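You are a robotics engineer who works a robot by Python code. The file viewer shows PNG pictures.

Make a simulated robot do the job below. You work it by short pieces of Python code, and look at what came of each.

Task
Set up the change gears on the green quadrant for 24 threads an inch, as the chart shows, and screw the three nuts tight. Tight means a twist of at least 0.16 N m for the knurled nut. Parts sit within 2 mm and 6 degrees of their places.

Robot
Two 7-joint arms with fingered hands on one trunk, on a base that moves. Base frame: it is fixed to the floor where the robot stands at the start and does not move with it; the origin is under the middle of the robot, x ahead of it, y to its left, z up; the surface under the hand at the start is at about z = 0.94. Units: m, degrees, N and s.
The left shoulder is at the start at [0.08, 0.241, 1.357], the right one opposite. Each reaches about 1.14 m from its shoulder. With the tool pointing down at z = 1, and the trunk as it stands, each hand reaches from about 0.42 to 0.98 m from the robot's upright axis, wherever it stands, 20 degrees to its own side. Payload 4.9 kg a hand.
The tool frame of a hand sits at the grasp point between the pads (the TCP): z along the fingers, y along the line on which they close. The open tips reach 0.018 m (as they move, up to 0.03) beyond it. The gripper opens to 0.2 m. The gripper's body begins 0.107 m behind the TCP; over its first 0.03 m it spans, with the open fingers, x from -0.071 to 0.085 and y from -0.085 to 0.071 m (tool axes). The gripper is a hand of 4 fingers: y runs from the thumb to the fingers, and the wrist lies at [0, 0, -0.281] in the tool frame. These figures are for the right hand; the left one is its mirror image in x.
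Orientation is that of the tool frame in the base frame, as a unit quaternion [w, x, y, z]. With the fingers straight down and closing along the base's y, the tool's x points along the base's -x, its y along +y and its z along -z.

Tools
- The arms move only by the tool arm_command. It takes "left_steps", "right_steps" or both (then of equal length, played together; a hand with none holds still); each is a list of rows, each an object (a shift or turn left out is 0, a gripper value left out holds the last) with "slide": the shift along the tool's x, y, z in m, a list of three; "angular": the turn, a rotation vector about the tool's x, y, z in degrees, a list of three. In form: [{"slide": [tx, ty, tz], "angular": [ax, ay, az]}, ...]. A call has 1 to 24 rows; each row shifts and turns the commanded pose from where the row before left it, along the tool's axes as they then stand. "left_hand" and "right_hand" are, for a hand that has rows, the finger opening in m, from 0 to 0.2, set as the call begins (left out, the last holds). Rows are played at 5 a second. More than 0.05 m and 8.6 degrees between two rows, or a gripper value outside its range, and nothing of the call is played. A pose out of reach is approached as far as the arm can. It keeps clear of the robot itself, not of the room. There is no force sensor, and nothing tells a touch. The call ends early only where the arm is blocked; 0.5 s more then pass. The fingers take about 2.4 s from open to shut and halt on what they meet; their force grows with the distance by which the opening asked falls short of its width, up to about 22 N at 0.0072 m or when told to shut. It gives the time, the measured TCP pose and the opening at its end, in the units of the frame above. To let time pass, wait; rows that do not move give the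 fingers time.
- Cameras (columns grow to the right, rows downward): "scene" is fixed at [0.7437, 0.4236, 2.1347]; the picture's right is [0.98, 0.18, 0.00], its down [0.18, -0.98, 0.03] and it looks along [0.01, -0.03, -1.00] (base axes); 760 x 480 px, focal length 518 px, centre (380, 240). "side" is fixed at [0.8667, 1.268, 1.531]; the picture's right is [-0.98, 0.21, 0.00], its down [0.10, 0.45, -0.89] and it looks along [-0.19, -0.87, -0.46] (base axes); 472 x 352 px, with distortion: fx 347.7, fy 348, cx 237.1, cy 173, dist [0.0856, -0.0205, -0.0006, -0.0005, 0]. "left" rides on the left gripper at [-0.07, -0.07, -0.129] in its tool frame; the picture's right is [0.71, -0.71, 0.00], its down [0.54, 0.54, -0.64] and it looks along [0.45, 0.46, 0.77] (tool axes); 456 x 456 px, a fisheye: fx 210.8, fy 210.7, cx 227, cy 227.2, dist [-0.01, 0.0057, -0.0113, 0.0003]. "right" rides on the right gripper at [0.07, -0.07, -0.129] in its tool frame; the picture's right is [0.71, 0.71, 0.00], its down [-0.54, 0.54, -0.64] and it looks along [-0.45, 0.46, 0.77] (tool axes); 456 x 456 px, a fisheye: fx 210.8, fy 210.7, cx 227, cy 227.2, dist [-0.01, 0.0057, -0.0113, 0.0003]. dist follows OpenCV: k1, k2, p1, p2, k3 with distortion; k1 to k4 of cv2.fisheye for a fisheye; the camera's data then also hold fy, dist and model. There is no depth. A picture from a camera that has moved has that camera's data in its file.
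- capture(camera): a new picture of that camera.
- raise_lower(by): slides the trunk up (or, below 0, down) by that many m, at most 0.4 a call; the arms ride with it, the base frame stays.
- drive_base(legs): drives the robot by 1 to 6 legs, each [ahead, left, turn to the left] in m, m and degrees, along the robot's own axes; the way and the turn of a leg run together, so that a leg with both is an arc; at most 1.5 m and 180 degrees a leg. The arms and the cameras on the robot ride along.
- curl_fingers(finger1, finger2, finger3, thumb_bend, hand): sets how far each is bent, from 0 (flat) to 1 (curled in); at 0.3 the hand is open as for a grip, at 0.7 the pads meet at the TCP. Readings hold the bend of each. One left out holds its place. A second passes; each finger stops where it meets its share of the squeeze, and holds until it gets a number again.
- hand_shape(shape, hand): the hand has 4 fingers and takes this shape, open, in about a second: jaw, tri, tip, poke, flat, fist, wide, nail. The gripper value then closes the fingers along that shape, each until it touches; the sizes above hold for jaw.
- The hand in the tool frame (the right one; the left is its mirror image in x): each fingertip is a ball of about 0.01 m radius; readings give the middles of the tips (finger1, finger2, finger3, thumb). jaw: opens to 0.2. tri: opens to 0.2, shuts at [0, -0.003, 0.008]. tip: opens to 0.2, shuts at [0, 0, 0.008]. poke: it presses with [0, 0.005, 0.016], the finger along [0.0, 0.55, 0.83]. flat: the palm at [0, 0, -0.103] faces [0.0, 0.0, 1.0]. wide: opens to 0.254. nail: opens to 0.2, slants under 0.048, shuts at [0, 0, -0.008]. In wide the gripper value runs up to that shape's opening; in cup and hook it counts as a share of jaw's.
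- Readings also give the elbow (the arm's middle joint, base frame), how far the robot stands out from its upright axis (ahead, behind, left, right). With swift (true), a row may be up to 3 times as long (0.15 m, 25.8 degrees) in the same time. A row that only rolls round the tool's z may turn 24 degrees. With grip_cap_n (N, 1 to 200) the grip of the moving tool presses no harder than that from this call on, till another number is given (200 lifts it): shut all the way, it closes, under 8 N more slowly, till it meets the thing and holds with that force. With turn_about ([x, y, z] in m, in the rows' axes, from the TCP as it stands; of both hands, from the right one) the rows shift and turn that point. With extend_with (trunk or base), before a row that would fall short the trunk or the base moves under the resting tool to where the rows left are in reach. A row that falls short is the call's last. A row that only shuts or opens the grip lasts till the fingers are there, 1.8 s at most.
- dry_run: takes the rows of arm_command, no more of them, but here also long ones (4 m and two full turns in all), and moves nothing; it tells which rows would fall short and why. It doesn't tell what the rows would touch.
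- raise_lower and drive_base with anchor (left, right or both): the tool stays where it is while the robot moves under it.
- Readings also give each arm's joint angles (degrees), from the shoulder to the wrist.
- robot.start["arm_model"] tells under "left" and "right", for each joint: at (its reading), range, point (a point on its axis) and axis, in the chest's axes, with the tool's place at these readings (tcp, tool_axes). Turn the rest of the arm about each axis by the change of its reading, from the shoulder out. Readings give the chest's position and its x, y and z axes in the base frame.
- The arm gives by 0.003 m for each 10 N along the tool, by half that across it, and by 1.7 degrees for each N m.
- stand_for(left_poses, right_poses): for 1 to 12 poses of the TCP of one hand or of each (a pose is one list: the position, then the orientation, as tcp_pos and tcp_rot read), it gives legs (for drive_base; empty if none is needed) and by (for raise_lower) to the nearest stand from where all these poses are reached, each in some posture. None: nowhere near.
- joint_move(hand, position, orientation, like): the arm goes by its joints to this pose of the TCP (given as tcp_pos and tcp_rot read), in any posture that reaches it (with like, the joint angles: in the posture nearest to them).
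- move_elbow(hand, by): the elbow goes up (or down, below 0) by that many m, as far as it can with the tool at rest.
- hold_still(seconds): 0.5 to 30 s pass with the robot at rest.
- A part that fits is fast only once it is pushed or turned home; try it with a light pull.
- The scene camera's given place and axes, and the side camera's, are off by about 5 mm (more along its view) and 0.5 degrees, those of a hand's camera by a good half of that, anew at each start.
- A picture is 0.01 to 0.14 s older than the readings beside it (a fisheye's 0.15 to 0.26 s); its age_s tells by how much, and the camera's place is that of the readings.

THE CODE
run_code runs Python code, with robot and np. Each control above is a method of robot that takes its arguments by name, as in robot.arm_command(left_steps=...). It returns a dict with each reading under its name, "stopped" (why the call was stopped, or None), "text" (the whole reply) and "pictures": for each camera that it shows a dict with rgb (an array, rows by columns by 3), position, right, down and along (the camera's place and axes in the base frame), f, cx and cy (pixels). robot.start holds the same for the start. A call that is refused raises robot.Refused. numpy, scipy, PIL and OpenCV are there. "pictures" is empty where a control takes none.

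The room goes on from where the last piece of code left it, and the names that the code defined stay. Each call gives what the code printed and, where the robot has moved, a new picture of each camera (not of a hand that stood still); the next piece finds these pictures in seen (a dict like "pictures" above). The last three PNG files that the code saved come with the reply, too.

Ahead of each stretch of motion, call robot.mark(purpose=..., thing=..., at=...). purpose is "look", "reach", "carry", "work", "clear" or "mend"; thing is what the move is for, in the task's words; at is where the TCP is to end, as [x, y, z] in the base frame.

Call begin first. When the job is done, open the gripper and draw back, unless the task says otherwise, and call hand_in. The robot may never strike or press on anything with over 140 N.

Request:
begin()

```text
The code runs in /workdir/runs/start0.
time: 0.0
left_tcp_pos: [0.3408, 0.6789, 1.2363]
left_tcp_rot: [-0.001, 0.0, 1.0, -0.001]
left_width: 0.1995
left_shape: jaw
left_bend: [0.3, 0.3, 0.3, 0.3]
left_fingertips: [[-0.1095, -0.0001, 0.0081], [0.0001, 0.1102, 0.0075], [0.11, 0.0004, 0.0075], [-0.0007, -0.1102, 0.0084]]
left_joint angles: [3.1, 103.4, 77.5, 115.5, -107.3, -95.4, -30.8]
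left_elbow: [0.5075, 0.3079, 1.4699]
right_tcp_pos: [0.6757, -0.0553, 1.2501]
right_tcp_rot: [0.0, 0.001, 1.0, 0.0]
right_width: 0.1998
right_shape: jaw
right_bend: [0.3, 0.3, 0.3, 0.3]
right_fingertips: [[0.1087, 0.0002, 0.0073], [0.0001, 0.1098, 0.0076], [-0.1084, 0.0003, 0.0085], [0.0001, -0.1103, 0.008]]
right_joint angles: [24.9, 88.1, -65.2, 95.3, 90.1, -114.8, -20.0]
right_elbow: [0.5003, -0.3945, 1.3597]
trunk travel left (down, up): [-0.375, 0.465]
robot x, y, heading: [-0.0019, -0.0037, -0.2]
stands out: [0.796, 0.3, 0.799, 0.48]
chest position: [0.0052, 0.0001, 1.3566]
chest axes: [[1.0, 0.0, -0.0049], [0.0, 1.0, -0.001], [0.0049, 0.001, 1.0]]
at 0 s; pictures: scene, right, left, side
```

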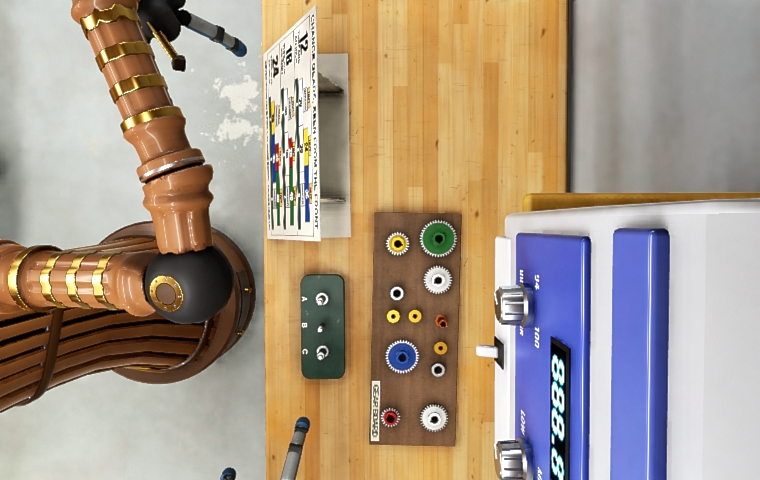

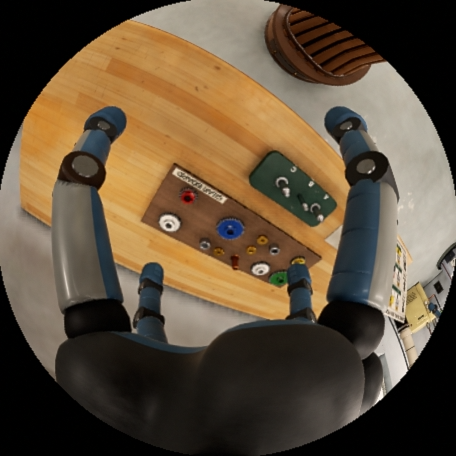

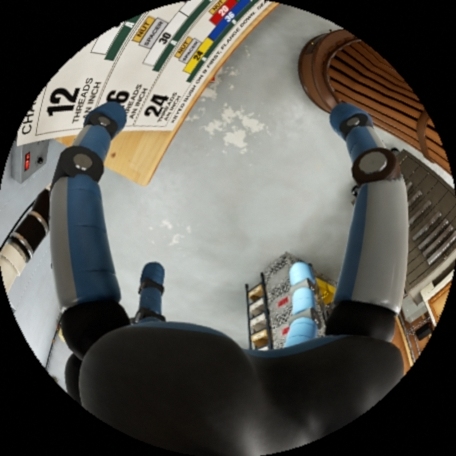

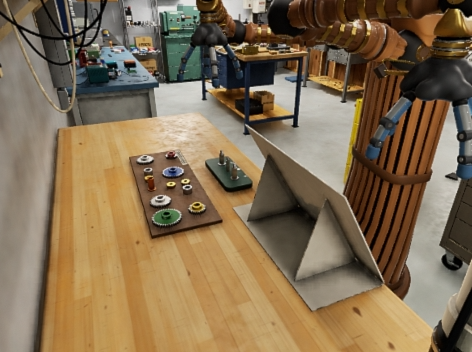

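```python
from PIL import Image
import cv2, json
S=robot.start
print(S.keys())
for k,v in S['pictures'].items():
    print(k,{a:(b if a!='rgb' else b.shape) for a,b in v.items()})
def crop(p,box,s,name,rot=0):
    im=Image.fromarray(p['rgb']).crop(box); im=im.resize((int(im.width*s),int(im.height*s)),Image.LANCZOS)
    if rot: im=im.rotate(rot,expand=True)
    im.save(name)
crop(S['pictures']['scene'],(255,0,355,250),6,'a.png',90)
crop(S['pictures']['scene'],(290,200,480,460),5,'b.png',90)
crop(S['pictures']['left'],(0,0,300,200),4,'c.png')
print(S['arm_model'])
```

```text
dict_keys(['stopped', 'text', 'time', 'left_tcp_pos', 'left_tcp_rot', 'left_width', 'left_shape', 'left_bend', 'left_fingertips', 'left_joint angles', 'left_elbow', 'right_tcp_pos', 'right_tcp_rot', 'right_width', 'right_shape', 'right_bend', 'right_fingertips', 'right_joint angles', 'right_elbow', 'trunk travel left (down, up)', 'robot x, y, heading', 'stands out', 'chest position', 'chest axes', 'pictures', 'arm_model'])
scene {'position': array([0.7437, 0.4236, 2.1347]), 'right': array([9.838e-01, 1.793e-01, 8.000e-04]), 'down': array([ 0.1792, -0.9833,  0.031 ]), 'along': array([ 0.0063, -0.0303, -0.9995]), 'f': 518.5, 'cx': 380.0, 'cy': 240.0, 'age_s': 0.082, 'rgb': (480, 760, 3)}
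right {'position': array([ 0.6057, -0.1256,  1.3793]), 'right': array([-7.065e-01,  7.077e-01, -2.000e-04]), 'down': array([0.5425, 0.5416, 0.6422]), 'along': array([ 0.4545,  0.4536, -0.7666]), 'f': 210.8, 'cx': 227.0, 'cy': 227.2, 'fy': 210.7, 'dist': array([-0.01  ,  0.0057, -0.0113,  0.0003]), 'model': 'fisheye', 'age_s': 0.206, 'rgb': (456, 456, 3)}
left {'position': array([0.411 , 0.6088, 1.3655]), 'right': array([-0.7078, -0.7064,  0.0014]), 'down': array([-0.5402,  0.5425,  0.6434]), 'along': array([-0.4552,  0.4546, -0.7656]), 'f': 210.8, 'cx': 227.0, 'cy': 227.2, 'fy': 210.7, 'dist': array([-0.01  ,  0.0057, -0.0113,  0.0003]), 'model': 'fisheye', 'age_s': 0.235, 'rgb': (456, 456, 3)}
side {'position': array([0.8667, 1.268 , 1.531 ]), 'right': array([-0.9769,  0.2135,  0.    ]), 'down': array([ 0.0979,  0.4482, -0.8886]), 'along': array([-0.1897, -0.8681, -0.4588]), 'f': 347.7, 'cx': 237.1, 'cy': 173.0, 'fy': 348.0, 'dist': array([ 0.0856, -0.0205, -0.0006, -0.0005,  0.    ]), 'model': 'radial', 'age_s': 0.091, 'rgb': (352, 472, 3)}
{'left': {'at': [3.1, 103.36, 77.46, 115.47, -107.29, -95.35, -30.83], 'range': [[-107.0, 107.0], [-66.0, 124.0], [-147.0, 147.0], [2.0, 147.0], [-164.0, 164.0], [-115.0, 115.0], [-172.0, 172.0]], 'point': [[0.0728, 0.2394, 0.1111], [0.0733, 0.2395, 0.0008], [0.2035, 0.2466, 0.0324], [0.503, 0.3032, 0.115], [0.4699, 0.4353, 0.1394], [0.3264, 0.6753, 0.1646], [0.327, 0.6754, 0.0946]], 'axis': [[-0.0049, -0.001, 1.0], [0.054, -0.9985, -0.0008], [-0.9704, -0.0523, -0.2358], [-0.2181, -0.2299, 0.9485], [0.5111, -0.8549, -0.0897], [0.8587, 0.5125, 0.0082], [-0.0089, -0.0012, 1.0]], 'slides': [False, False, False, False, False, False, False], 'tcp': [0.3289, 0.6756, -0.1161], 'tool_axes': [[-1.0, 0.0001, -0.0089], [0.0001, 1.0, 0.0012], [0.0089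, 0.0012, -1.0]]}, 'right': {'at': [24.93, 88.12, -65.19, 95.3, 90.12, -114.79, -19.99], 'range': [[-107.0, 107.0], [-66.0, 124.0], [-147.0, 147.0], [2.0, 147.0], [-164.0, 164.0], [-115.0, 115.0], [-172.0, 172.0]], 'point': [[0.0728, -0.2425, 0.1106], [0.0733, -0.2423, 0.0003], [0.1949, -0.2989, -0.0036], [0.495, -0.3969, 0.0049], [0.5745, -0.2986, 0.0612], [0.6608, -0.0593, 0.1799], [0.6615, -0.0593, 0.1099]], 'axis': [[0.0049, 0.001, -1.0], [-0.4215, -0.9068, -0.003], [0.9065, -0.4213, -0.0288], [-0.1543, -0.394, 0.906], [0.3076, 0.8523, 0.4231], [0.9392, -0.3432, 0.0084], [0.0093, 0.001, -1.0]], 'slides': [False, False, False, False, False, False, False], 'tcp': [0.6634, -0.0591, -0.1008], 'tool_axes': [[-1.0, 0.0014, -0.0093], [0.0014, 1.0, 0.001], [0.0093, 0.001, -1.0]]}}
at 0 s; pictures: a.png, b.png, c.png
```

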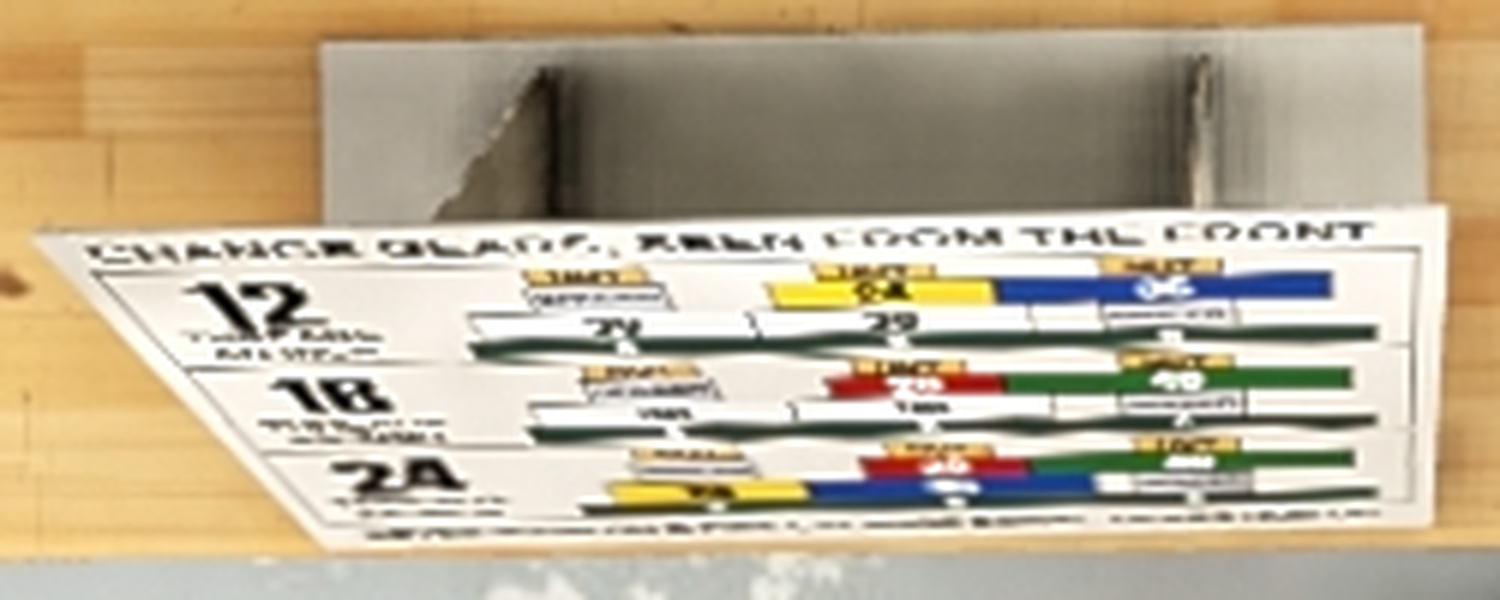

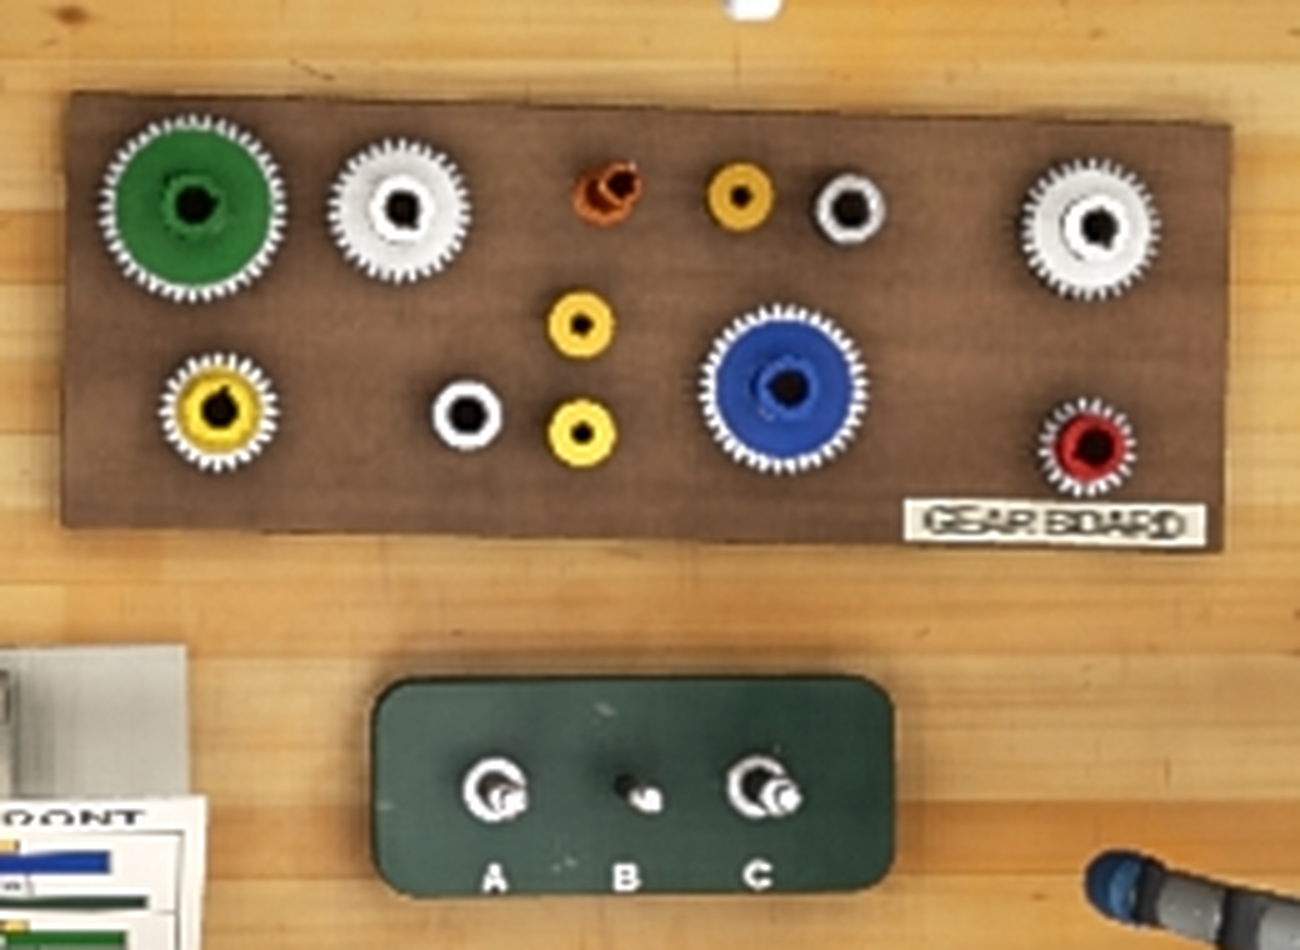

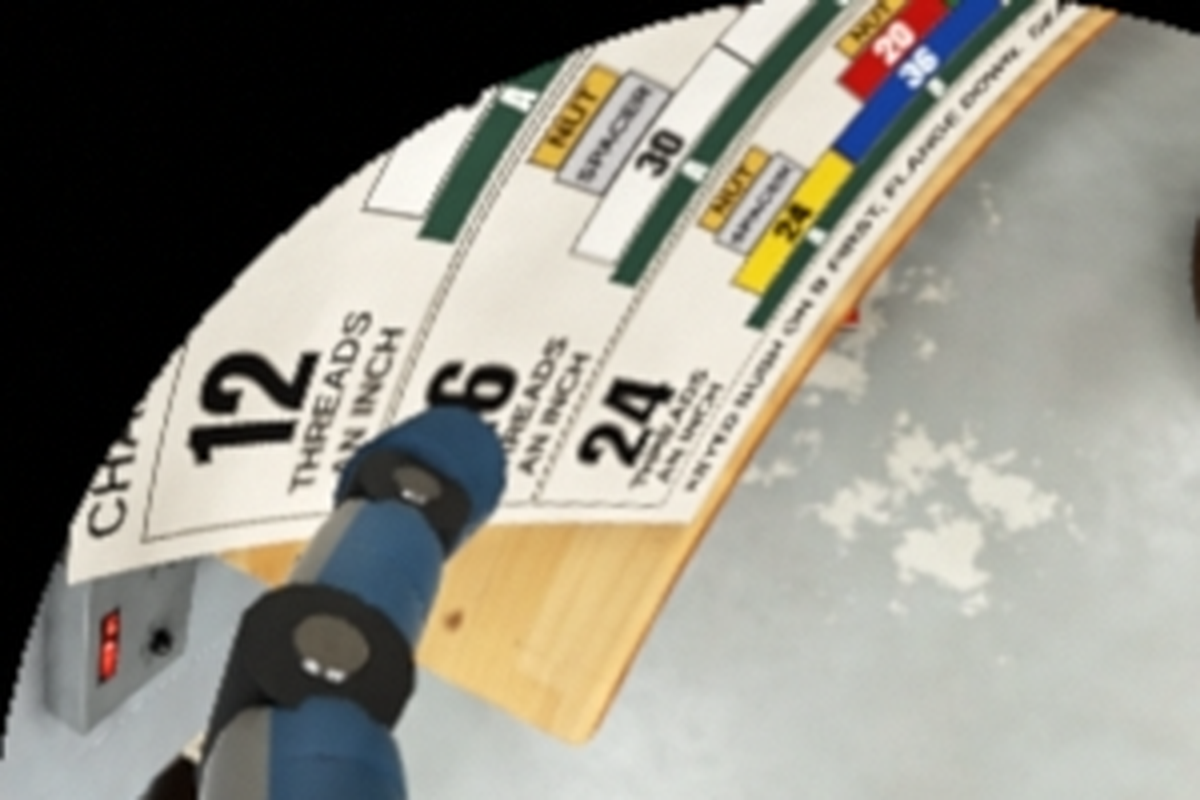

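```python
import time
from scipy.spatial.transform import Rotation as Rot
def grab(cam,n=6):
    ps=[]
    for i in range(n):
        r=robot.capture(camera=cam)
        ps.append(r['pictures'][cam])
    p=dict(ps[-1]); p['avg']=np.mean([q['rgb'].astype(float) for q in ps],0); p['rgb']=np.clip(p['avg']+.5,0,255).astype(np.uint8)
    return p
def proj(p,X):
    X=np.asarray(X,float); d=X-p['position']
    x=d@p['right']; y=d@p['down']; z=d@p['along']
    fy=p.get('fy',p['f'])
    m=p.get('model')
    if m=='fisheye':
        r=np.hypot(x,y); th=np.arctan2(r,z); k=p['dist']
        td=th*(1+k[0]*th**2+k[1]*th**4+k[2]*th**6+k[3]*th**8)
        s=td/np.maximum(r,1e-12)
        return np.stack([p['f']*x*s+p['cx'],fy*y*s+p['cy']],-1)
    a=x/z;b=y/z
    if m=='radial':
        k1,k2,p1,p2,k3=p['dist']; r2=a*a+b*b; s=1+k1*r2+k2*r2**2+k3*r2**3
        a,b=a*s+2*p1*a*b+p2*(r2+2*a*a), b*s+p1*(r2+2*b*b)+2*p2*a*b
    return np.stack([p['f']*a+p['cx'],fy*b+p['cy']],-1)
def ray(p,uv):
    uv=np.asarray(uv,float); fy=p.get('fy',p['f'])
    a=(uv[...,0]-p['cx'])/p['f']; b=(uv[...,1]-p['cy'])/fy; m=p.get('model')
    if m=='fisheye':
        td=np.hypot(a,b); th=td.copy(); k=p['dist']
        for i in range(20): th=td/(1+k[0]*th**2+k[1]*th**4+k[2]*th**6+k[3]*th**8)
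        s=np.sin(th)/np.maximum(td,1e-12); v=(a*s,b*s,np.cos(th))
    else:
        if m=='radial':
            k1,k2,p1,p2,k3=p['dist']; a0,b0=a.copy(),b.copy()
            for i in range(20):
                r2=a*a+b*b; s=1+k1*r2+k2*r2**2+k3*r2**3
                a,b=(a0-2*p1*a*b-p2*(r2+2*a*a))/s,(b0-p1*(r2+2*b*b)-2*p2*a*b)/s
        v=(a,b,np.ones_like(a))
    d=v[0][...,None]*p['right']+v[1][...,None]*p['down']+v[2][...,None]*p['along']
    return d/np.linalg.norm(d,axis=-1,keepdims=True)
def onz(p,uv,z):
    d=ray(p,uv); t=(z-p['position'][2])/d[...,2]
    return p['position']+d*t[...,None]
def plane_view(p,o,ex,ey,w,h,res):
    # image whose centre is o, columns along ex, rows along ey
    u=(np.arange(int(w/res))-int(w/res)/2+.5)*res; v=(np.arange(int(h/res))-int(h/res)/2+.5)*res
    X=np.asarray(o)+u[None,:,None]*np.asarray(ex,float)+v[:,None,None]*np.asarray(ey,float)
    uv=proj(p,X).astype(np.float32)
    return cv2.remap(p['rgb'],uv[...,0],uv[...,1],cv2.INTER_CUBIC)
def top(p,c,z,w,h,res):
    return plane_view(p,[c[0],c[1],z],[0,-1,0],[-1,0,0],w,h,res)
def look_view(p,target,fov,n=800,up=(0,0,1)):
    d=np.asarray(target)-p['position']; D=np.linalg.norm(d); d/=D
    ex=np.cross(d,up); ex/=np.linalg.norm(ex); ey=np.cross(d,ex)
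    return plane_view(p,target,ex,ey,fov,fov,fov/n)
def save(a,n): Image.fromarray(a).save(n)
P0={c:grab(c,10) for c in ['scene','side','right','left']}
save(top(P0['right'],(0.72,0.2),0.96,0.65,0.42,0.0005),'a.png')
save(top(P0['scene'],(0.72,0.2),0.96,0.65,0.42,0.0005),'b.png')
crop(P0['side'],(115,135,265,250),9,'c.png')
print(robot.capture(camera='scene')['time'])
```

```text
Traceback (most recent call last):
  File "code2", line 62, in <module>
    print(robot.capture(camera='scene')['time'])
          ~~~~~~~~~~~~~~~~~~~~~~~~~~~~~^^^^^^^^
KeyError: 'time'
at 0 s; pictures: a.png, b.png, c.png
```

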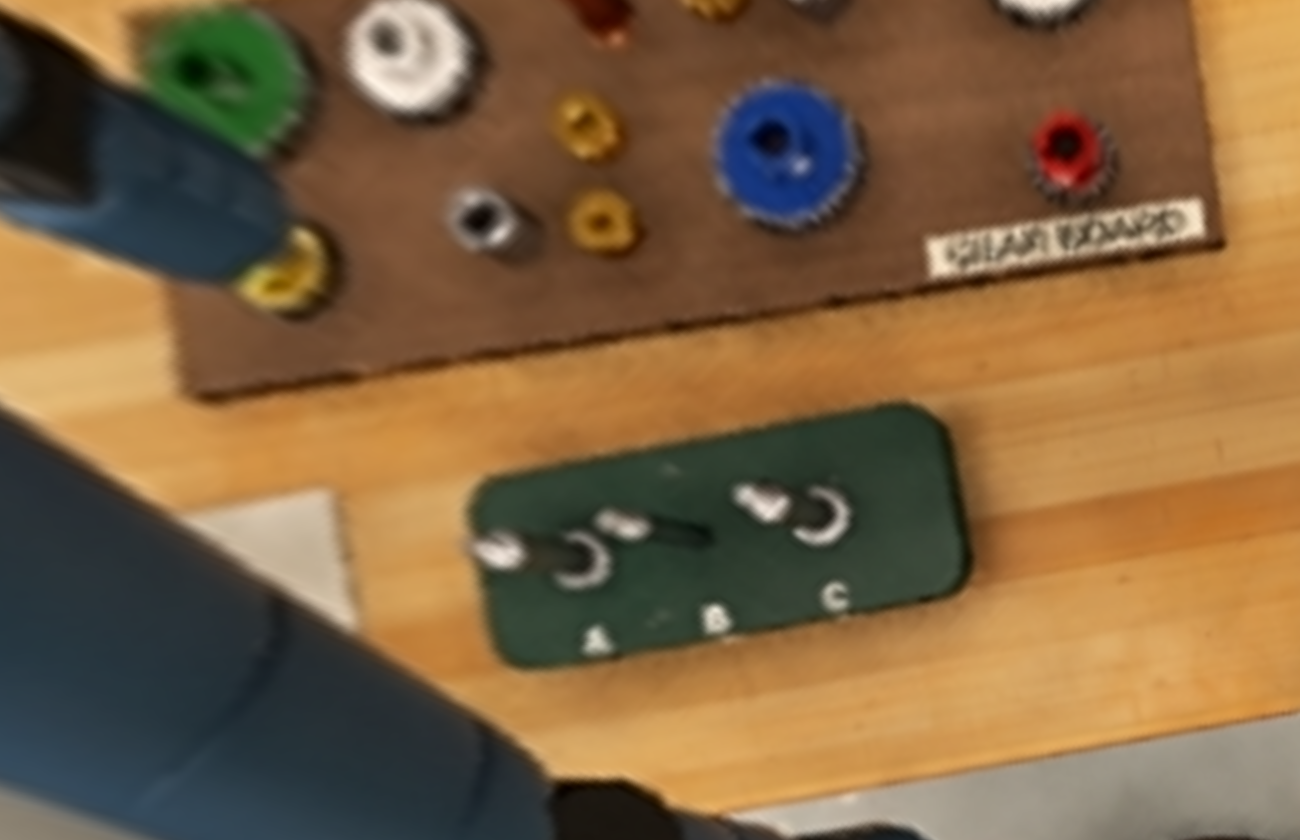

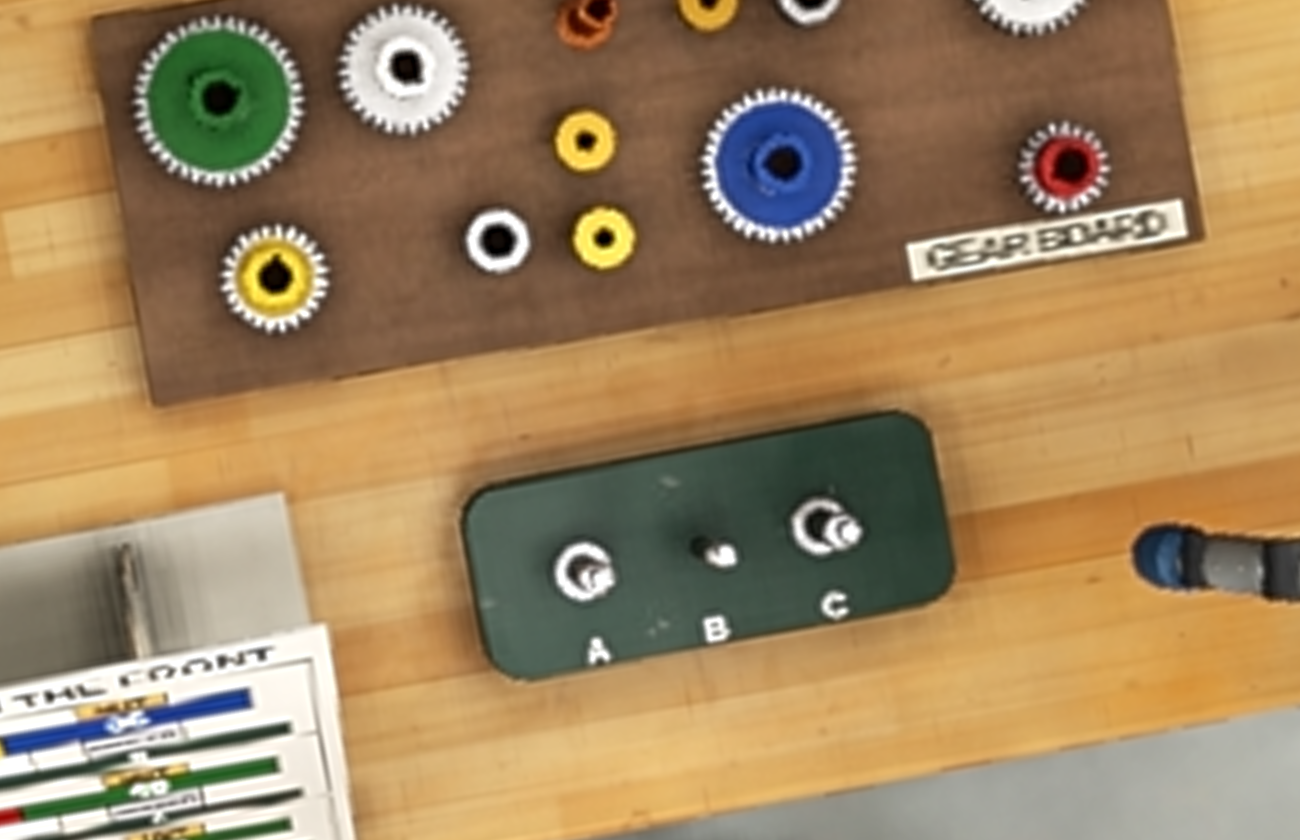

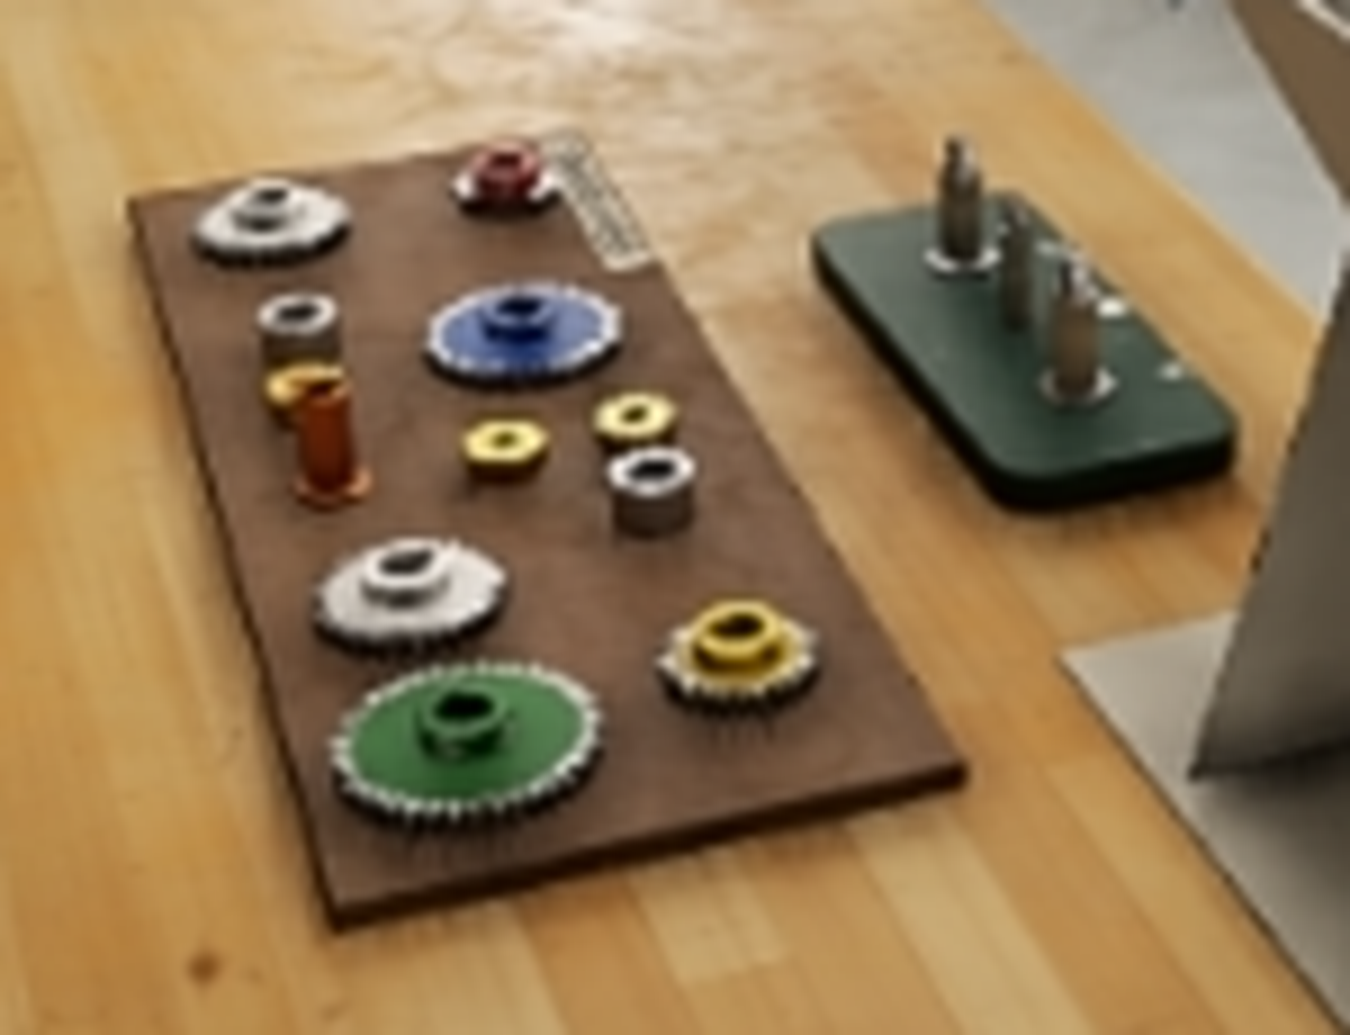

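```python
def tri(obs):
    A=np.zeros((3,3));b=np.zeros(3)
    for p,uv in obs:
        d=ray(p,uv);M=np.eye(3)-np.outer(d,d);A+=M;b+=M@p['position']
    X=np.linalg.solve(A,b)
    return X,[np.round(proj(p,X)-uv,2) for p,uv in obs]
BL,e=tri([(P0['scene'],(263.3,54)),(P0['left'],(172,130))]);print(BL,e)
TL,e=tri([(P0['scene'],(316,5.5)),(P0['left'],(17,146))]);print(TL,e)
BR=onz(P0['scene'],(267.3,238.5),BL[2]);TR=onz(P0['scene'],(320.5,241),TL[2]);print(BR,TR)
ex=(BR-BL)/np.linalg.norm(BR-BL); ey=(BL-TL); ey-=ex*(ey@ex); ey/=np.linalg.norm(ey)
o=(BL+TL+BR+TR)/4
save(plane_view(P0['scene'],o,ex,ey,0.48,0.34,0.00035),'a.png')
save(plane_view(P0['left'],o,ex,ey,0.48,0.34,0.00035),'b.png')
save(plane_view(P0['right'],o,ex,ey,0.48,0.34,0.00035),'c.png')
```

```text
[0.42035674 0.74945669 0.96407955] [array([0.02, 0.36]), array([-0.2 ,  0.35])]
[0.56451539 0.78187658 1.20924897] [array([-0.05, -0.1 ]), array([ 0.03, -0.13])]
[0.50008898 0.3458201  0.96407955] [0.64532528 0.37473938 1.20924897]
at 0 s; pictures: a.png, b.png, c.png
```

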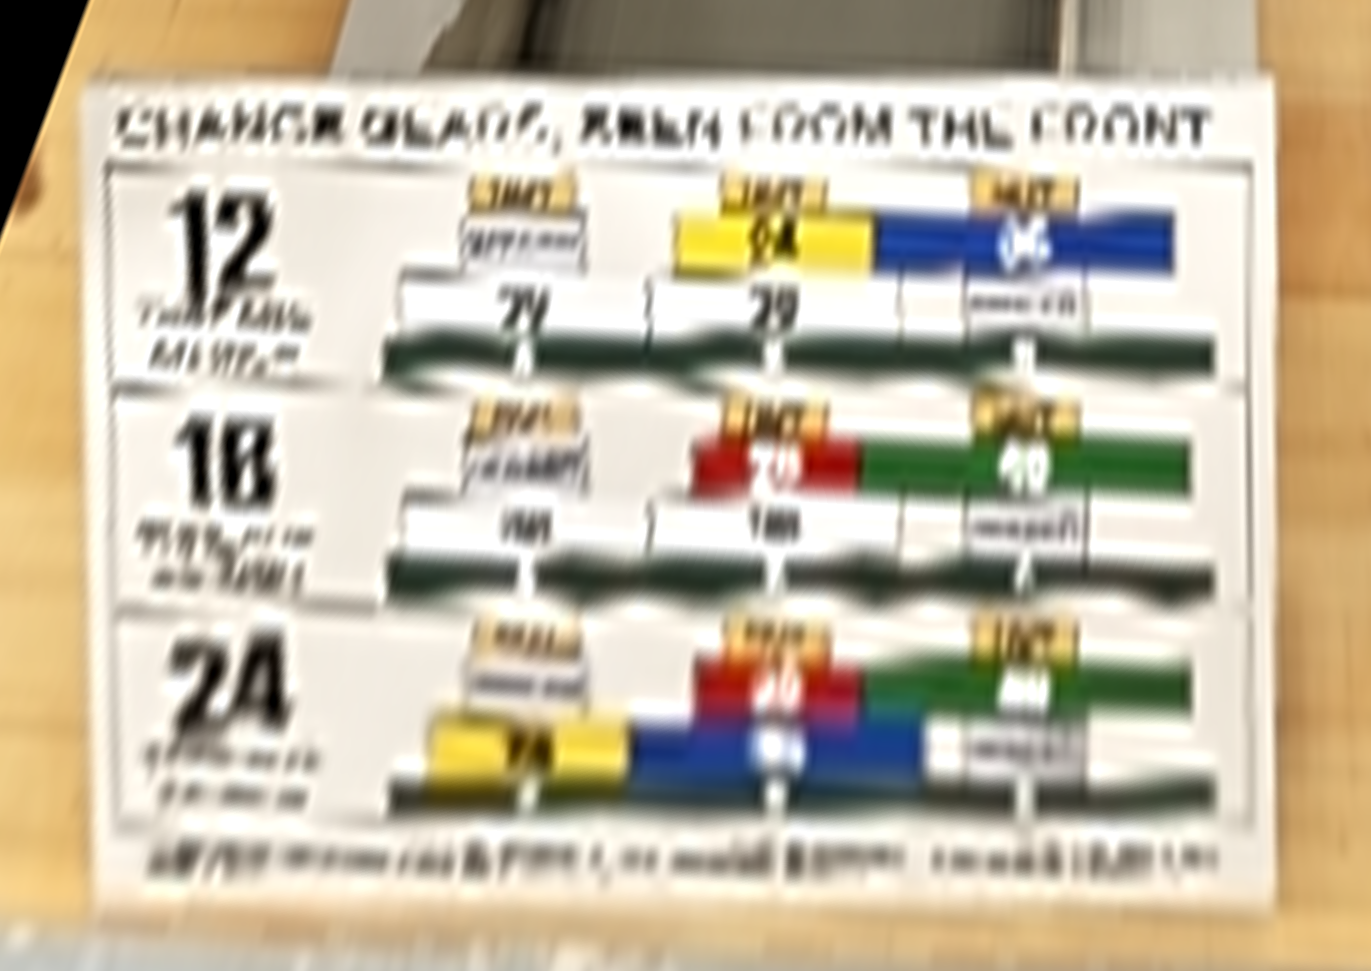

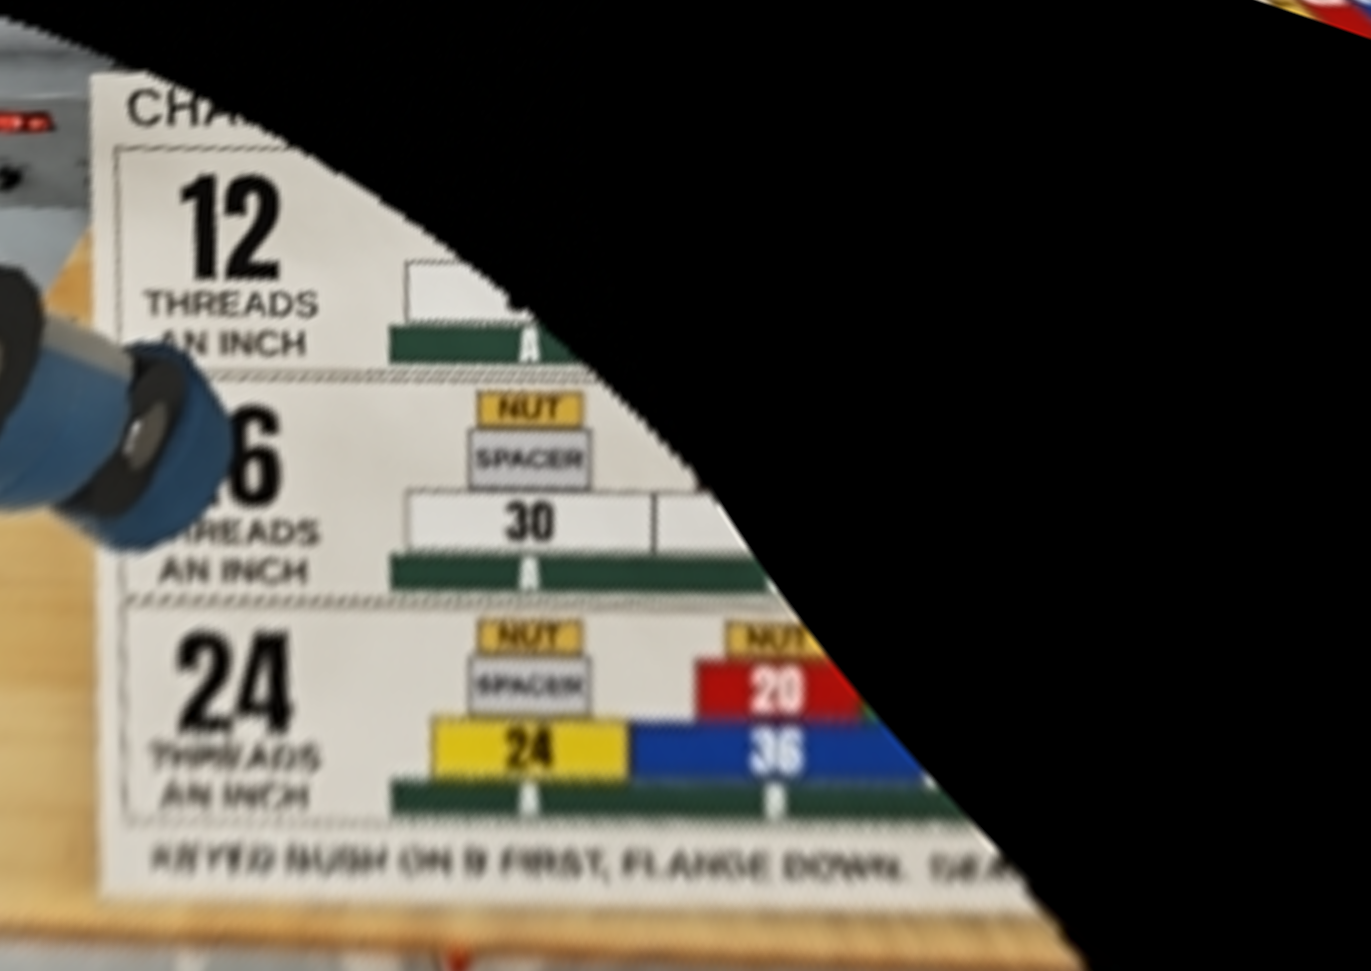

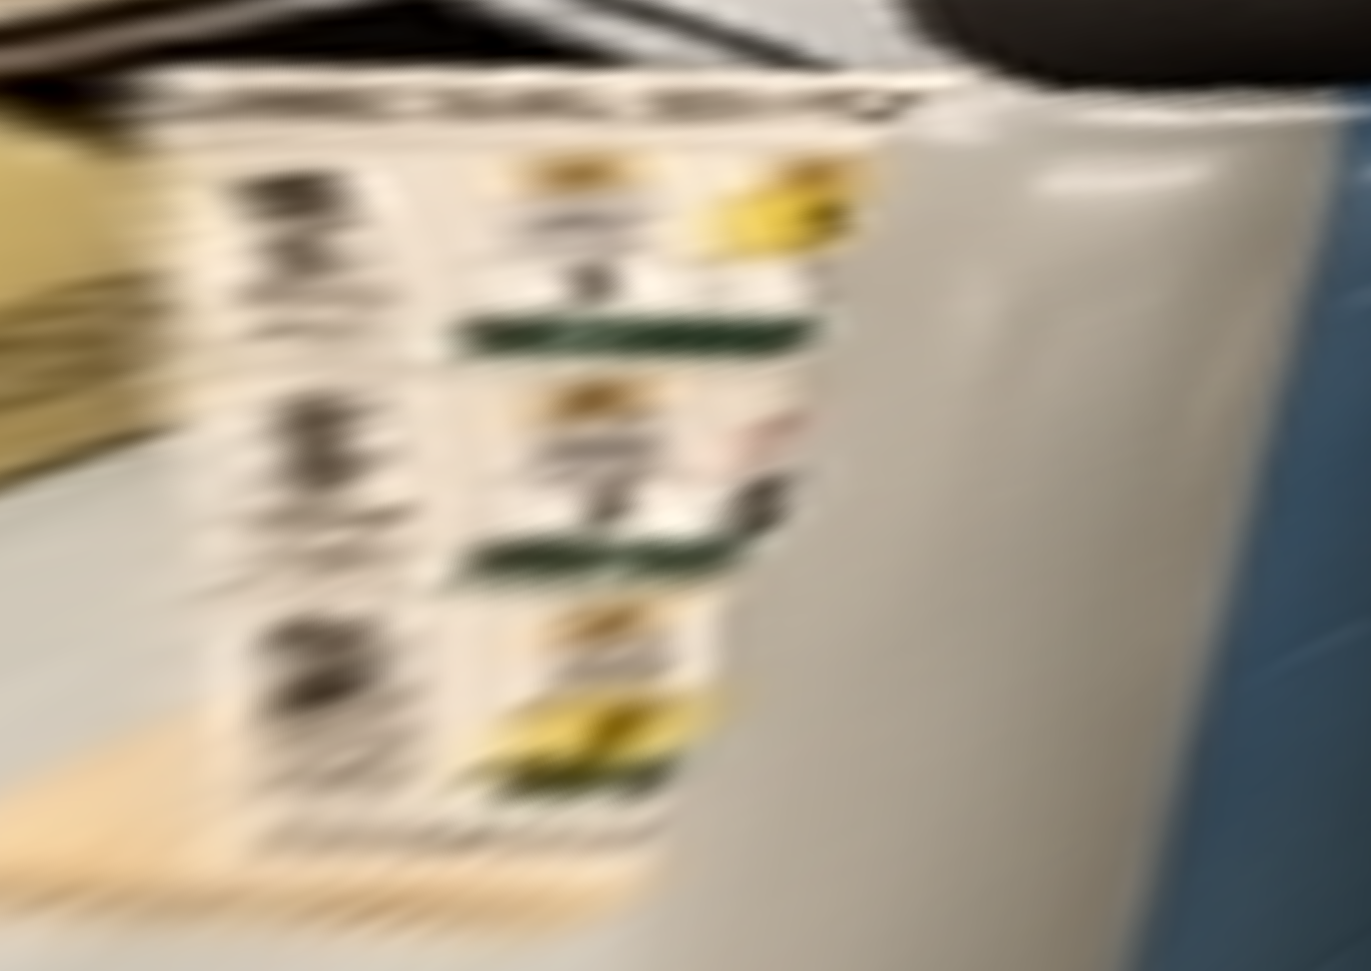

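```python
crop(P0['side'],(0,0,472,352),3,'a.png')
crop(P0['right'],(130,130,350,300),6,'b.png')
crop(P0['scene'],(290,200,480,460),5,'c.png')
```

```text
at 0 s; pictures: a.png, b.png, c.png
```

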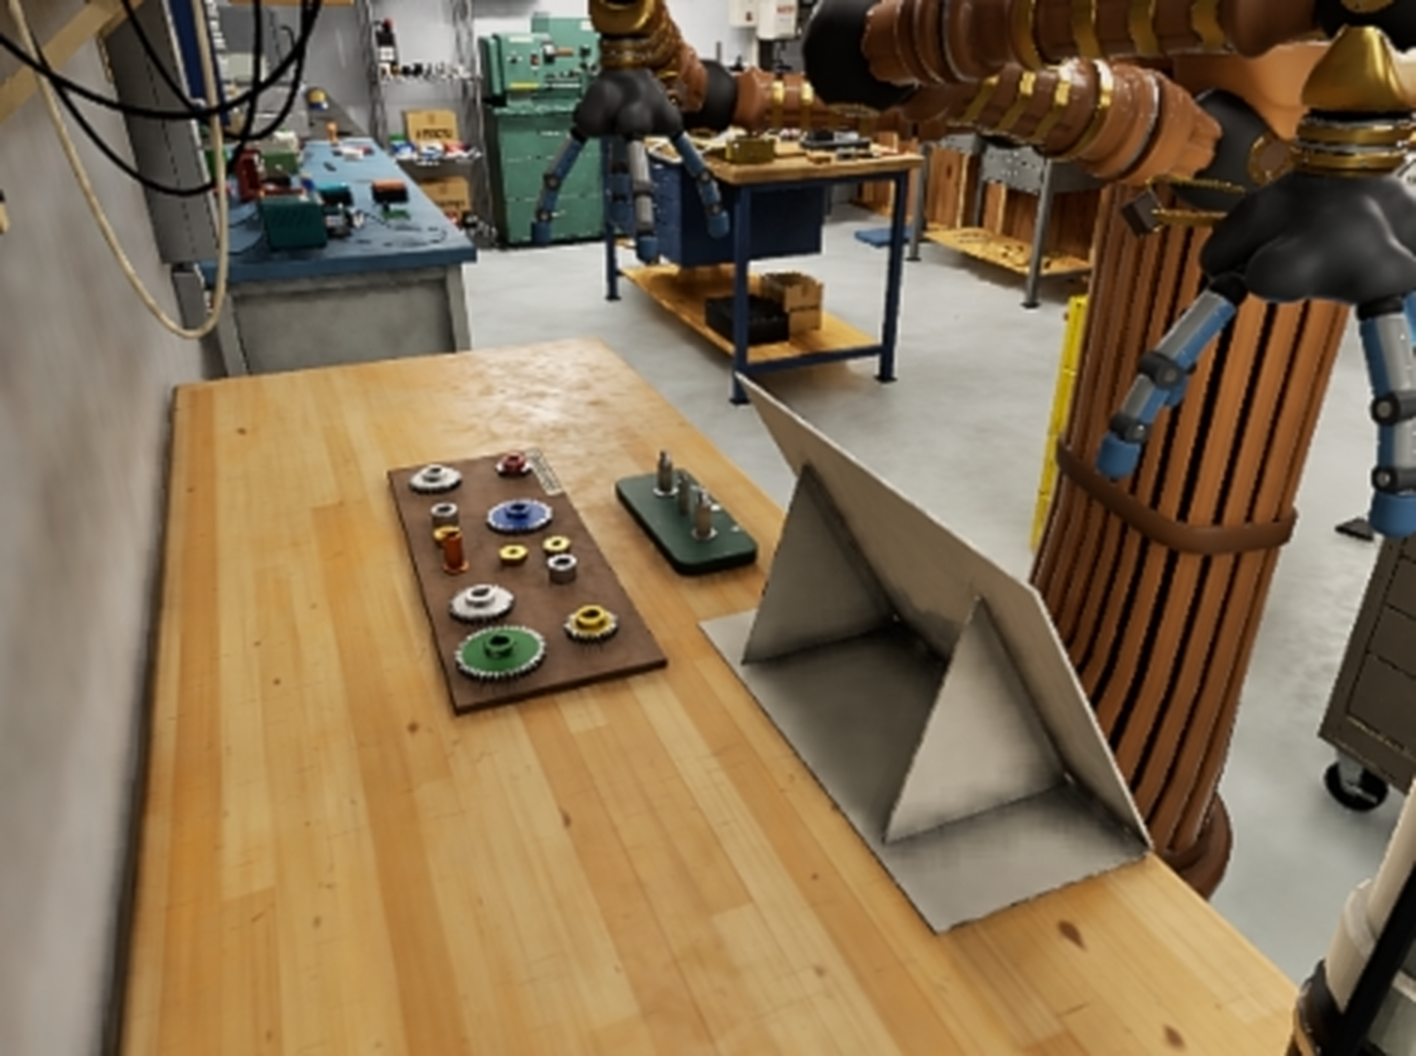

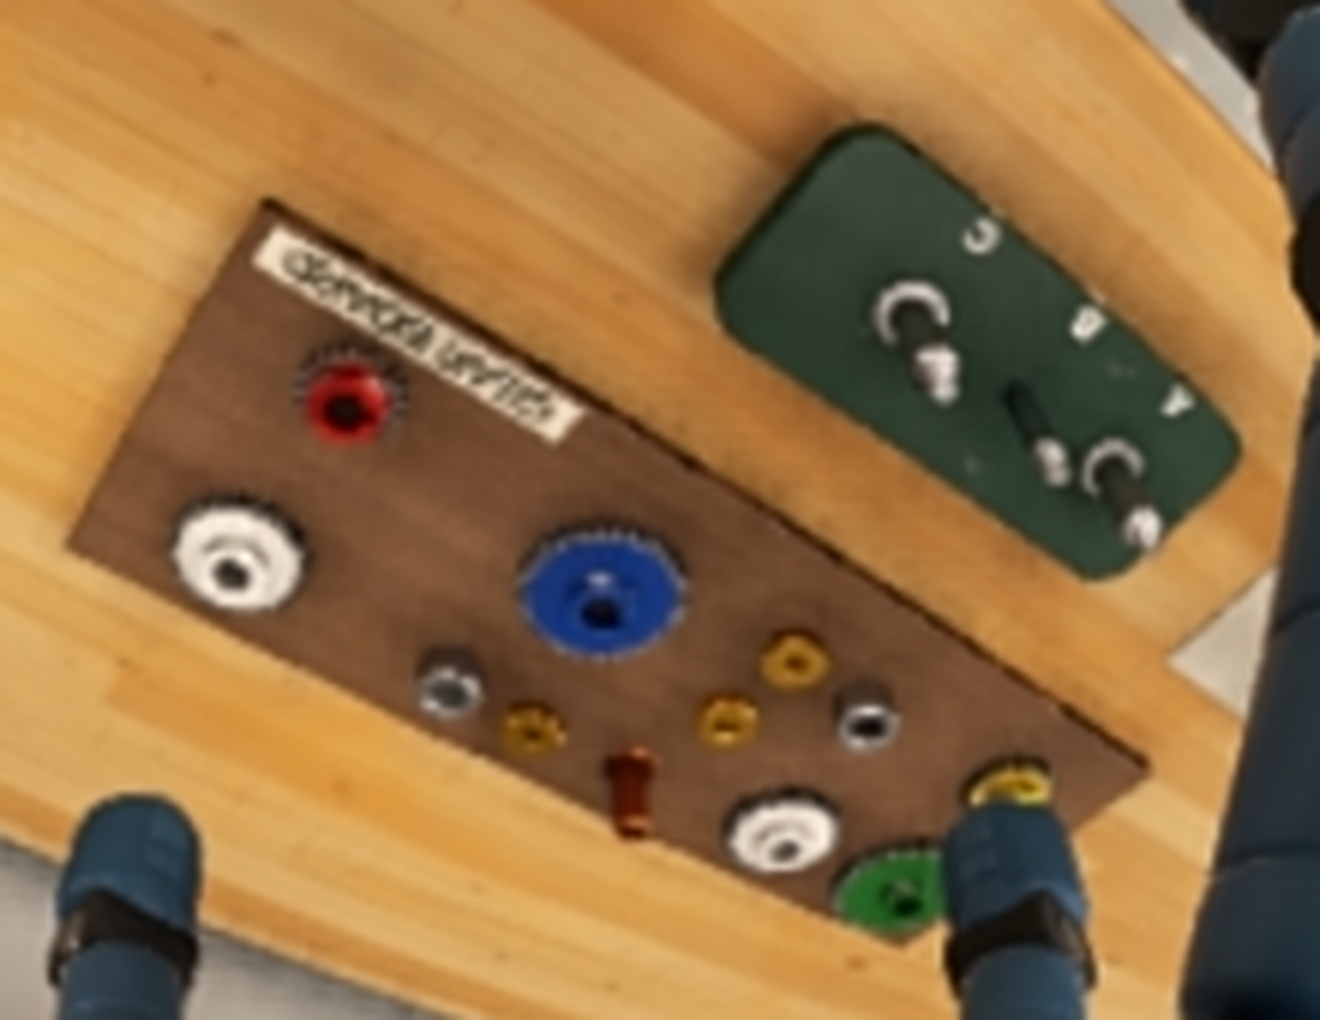

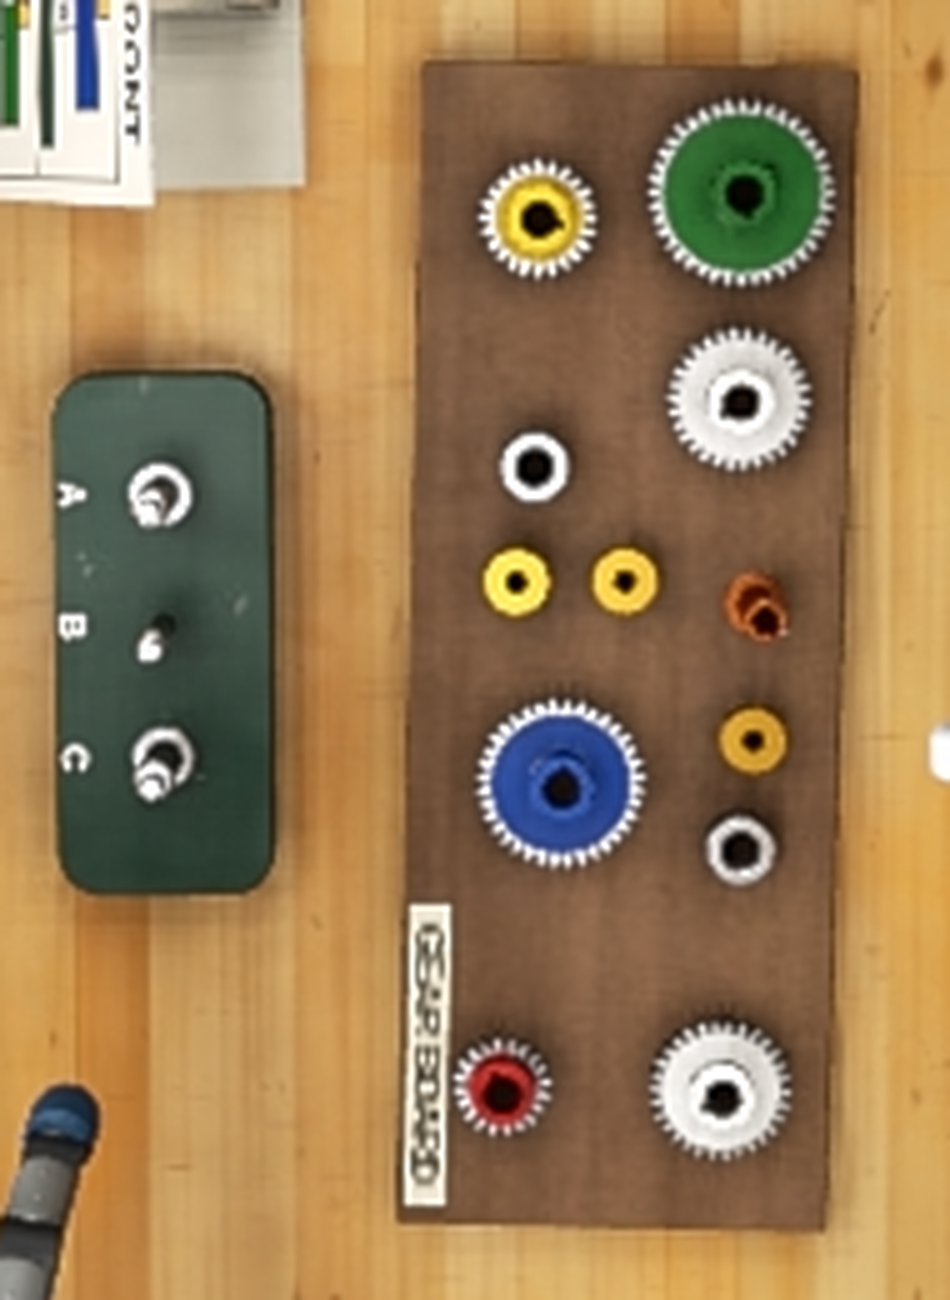

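```python
sc=lambda X,Y:(290+X/5-.5,200+Y/5-.5)
rt=lambda X,Y:(130+X/6-.5,130+Y/6-.5)
sd=lambda X,Y:(115+X/9-.5,135+Y/9-.5)
F={
'green':(sc(744,194),rt(903,902),sd(462,706)),
'yellow':(sc(539,218),None,sd(741,627)),
'white1':(sc(741,402),rt(785,849),sd(405,562)),
'sp1':(sc(535,467),rt(866,725),sd(652,469)),
'n1':(sc(516,582),rt(796,663),sd(635,414)),
'n2':(sc(625,581),rt(728,722),sd(505,440)),
'bush':(sc(764,621),rt(633,829),sd(322,387)),
'n3':(sc(753,740),rt(533,732),None),
'sp2':(sc(741,850),rt(450,692),sd(296,313)),
'blue':(sc(562,789),rt(600,613),sd(520,305)),
'red':(sc(501,1094),rt(344,411),sd(506,160)),
'white2':(sc(722,1098),rt(232,574),sd(270,196)),
'Abase':(sc(161,494),rt(1112,468),sd(1078,383)),
'Cbase':(sc(163,758),rt(911,315),sd(962,258)),
'Atip':(sc(149,514),rt(1149,540),sd(1073,262)),
'Btip':(sc(149,651),rt(1057,475),None),
'Ctip':(sc(150,790),rt(944,391),sd(957,143)),
'c1':(sc(423,62),rt(1149,770),sd(966,765)),
'c2':(sc(858,72),rt(900,943),sd(334,910)),
'c3':(sc(825,1229),rt(68,546),sd(129,201)),
'c4':(sc(399,1220),rt(268,206),None),
}
G={}
for k,v in F.items():
    X,e=tri([(P0[c],uv) for c,uv in zip(['scene','right','side'],v) if uv is not None]); G[k]=X
    print(k,np.round(X,4),e)
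```

```text
green [0.8845 0.4119 0.9705] [array([2.01, 2.01]), array([1.02, 0.29]), array([1.12, 0.76])]
yellow [0.7934 0.3882 0.9753] [array([1.31, 0.36]), array([ 1.05, -0.01])]
white1 [0.8998 0.3201 0.9716] [array([1.9 , 1.76]), array([0.83, 0.31]), array([1.19, 0.63])]
sp1 [0.8131 0.2741 0.9717] [array([1.51, 1.89]), array([1.  , 0.43]), array([0.86, 0.68])]
n1 [0.8144 0.2211 0.9667] [array([1.58, 1.64]), array([0.76, 0.4 ]), array([1.02, 0.53])]
n2 [0.8628 0.2298 0.9654] [array([1.44, 1.8 ]), array([0.72, 0.56]), array([1.06, 0.69])]
bush [0.9246 0.2286 0.9946] [array([1.97, 1.7 ]), array([0.8, 0.3]), array([1.22, 0.55])]
n3 [0.9324 0.1696 0.9616] [array([0.98, 1.  ]), array([ 1.07, -0.34])]
sp2 [0.9366 0.1197 0.9713] [array([1.66, 1.91]), array([0.58, 0.72]), array([1.35, 0.74])]
blue [0.8518 0.1328 0.973 ] [array([1.69, 1.98]), array([1.05, 0.42]), array([0.97, 0.56])]
red [ 0.8495 -0.0094  0.9736] [array([1.56, 2.18]), array([0.95, 0.71]), array([1.1 , 0.56])]
white2 [0.9485 0.0064 0.9727] [array([1.59, 2.2 ]), array([0.92, 0.62]), array([1.1 , 0.62])]
Abase [0.6478 0.2319 0.9666] [array([1.  , 1.43]), array([0.69, 0.47]), array([0.68, 0.5 ])]
Cbase [0.6708 0.1135 0.9666] [array([1.36, 1.57]), array([0.65, 0.55]), array([0.96, 0.41])]
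Atip [0.6487 0.2304 1.0171] [array([1.11, 1.61]), array([0.66, 0.67]), array([0.84, 0.59])]
Btip [0.6587 0.1741 1.0168] [array([1.08, 0.42]), array([ 1.05, -0.5 ])]
Ctip [0.6715 0.1137 1.0194] [array([1.66, 1.17]), array([0.46, 0.29]), array([1.04, 0.22])]
c1 [0.731  0.4461 0.9493] [array([1.76, 1.31]), array([ 1.12, -0.13]), array([0.43, 0.36])]
c2 [0.9271 0.477  0.9475] [array([1.52, 1.44]), array([0.75, 0.13]), array([0.82, 0.54])]
c3 [ 1.011  -0.0532  0.9497] [array([1.74, 2.02]), array([0.68, 0.58]), array([1.26, 0.58])]
c4 [ 0.8128 -0.0826  0.9476] [array([0.47, 0.64]), array([ 0.81, -0.22])]
at 0 s; pictures: none, as the robot has not moved
```

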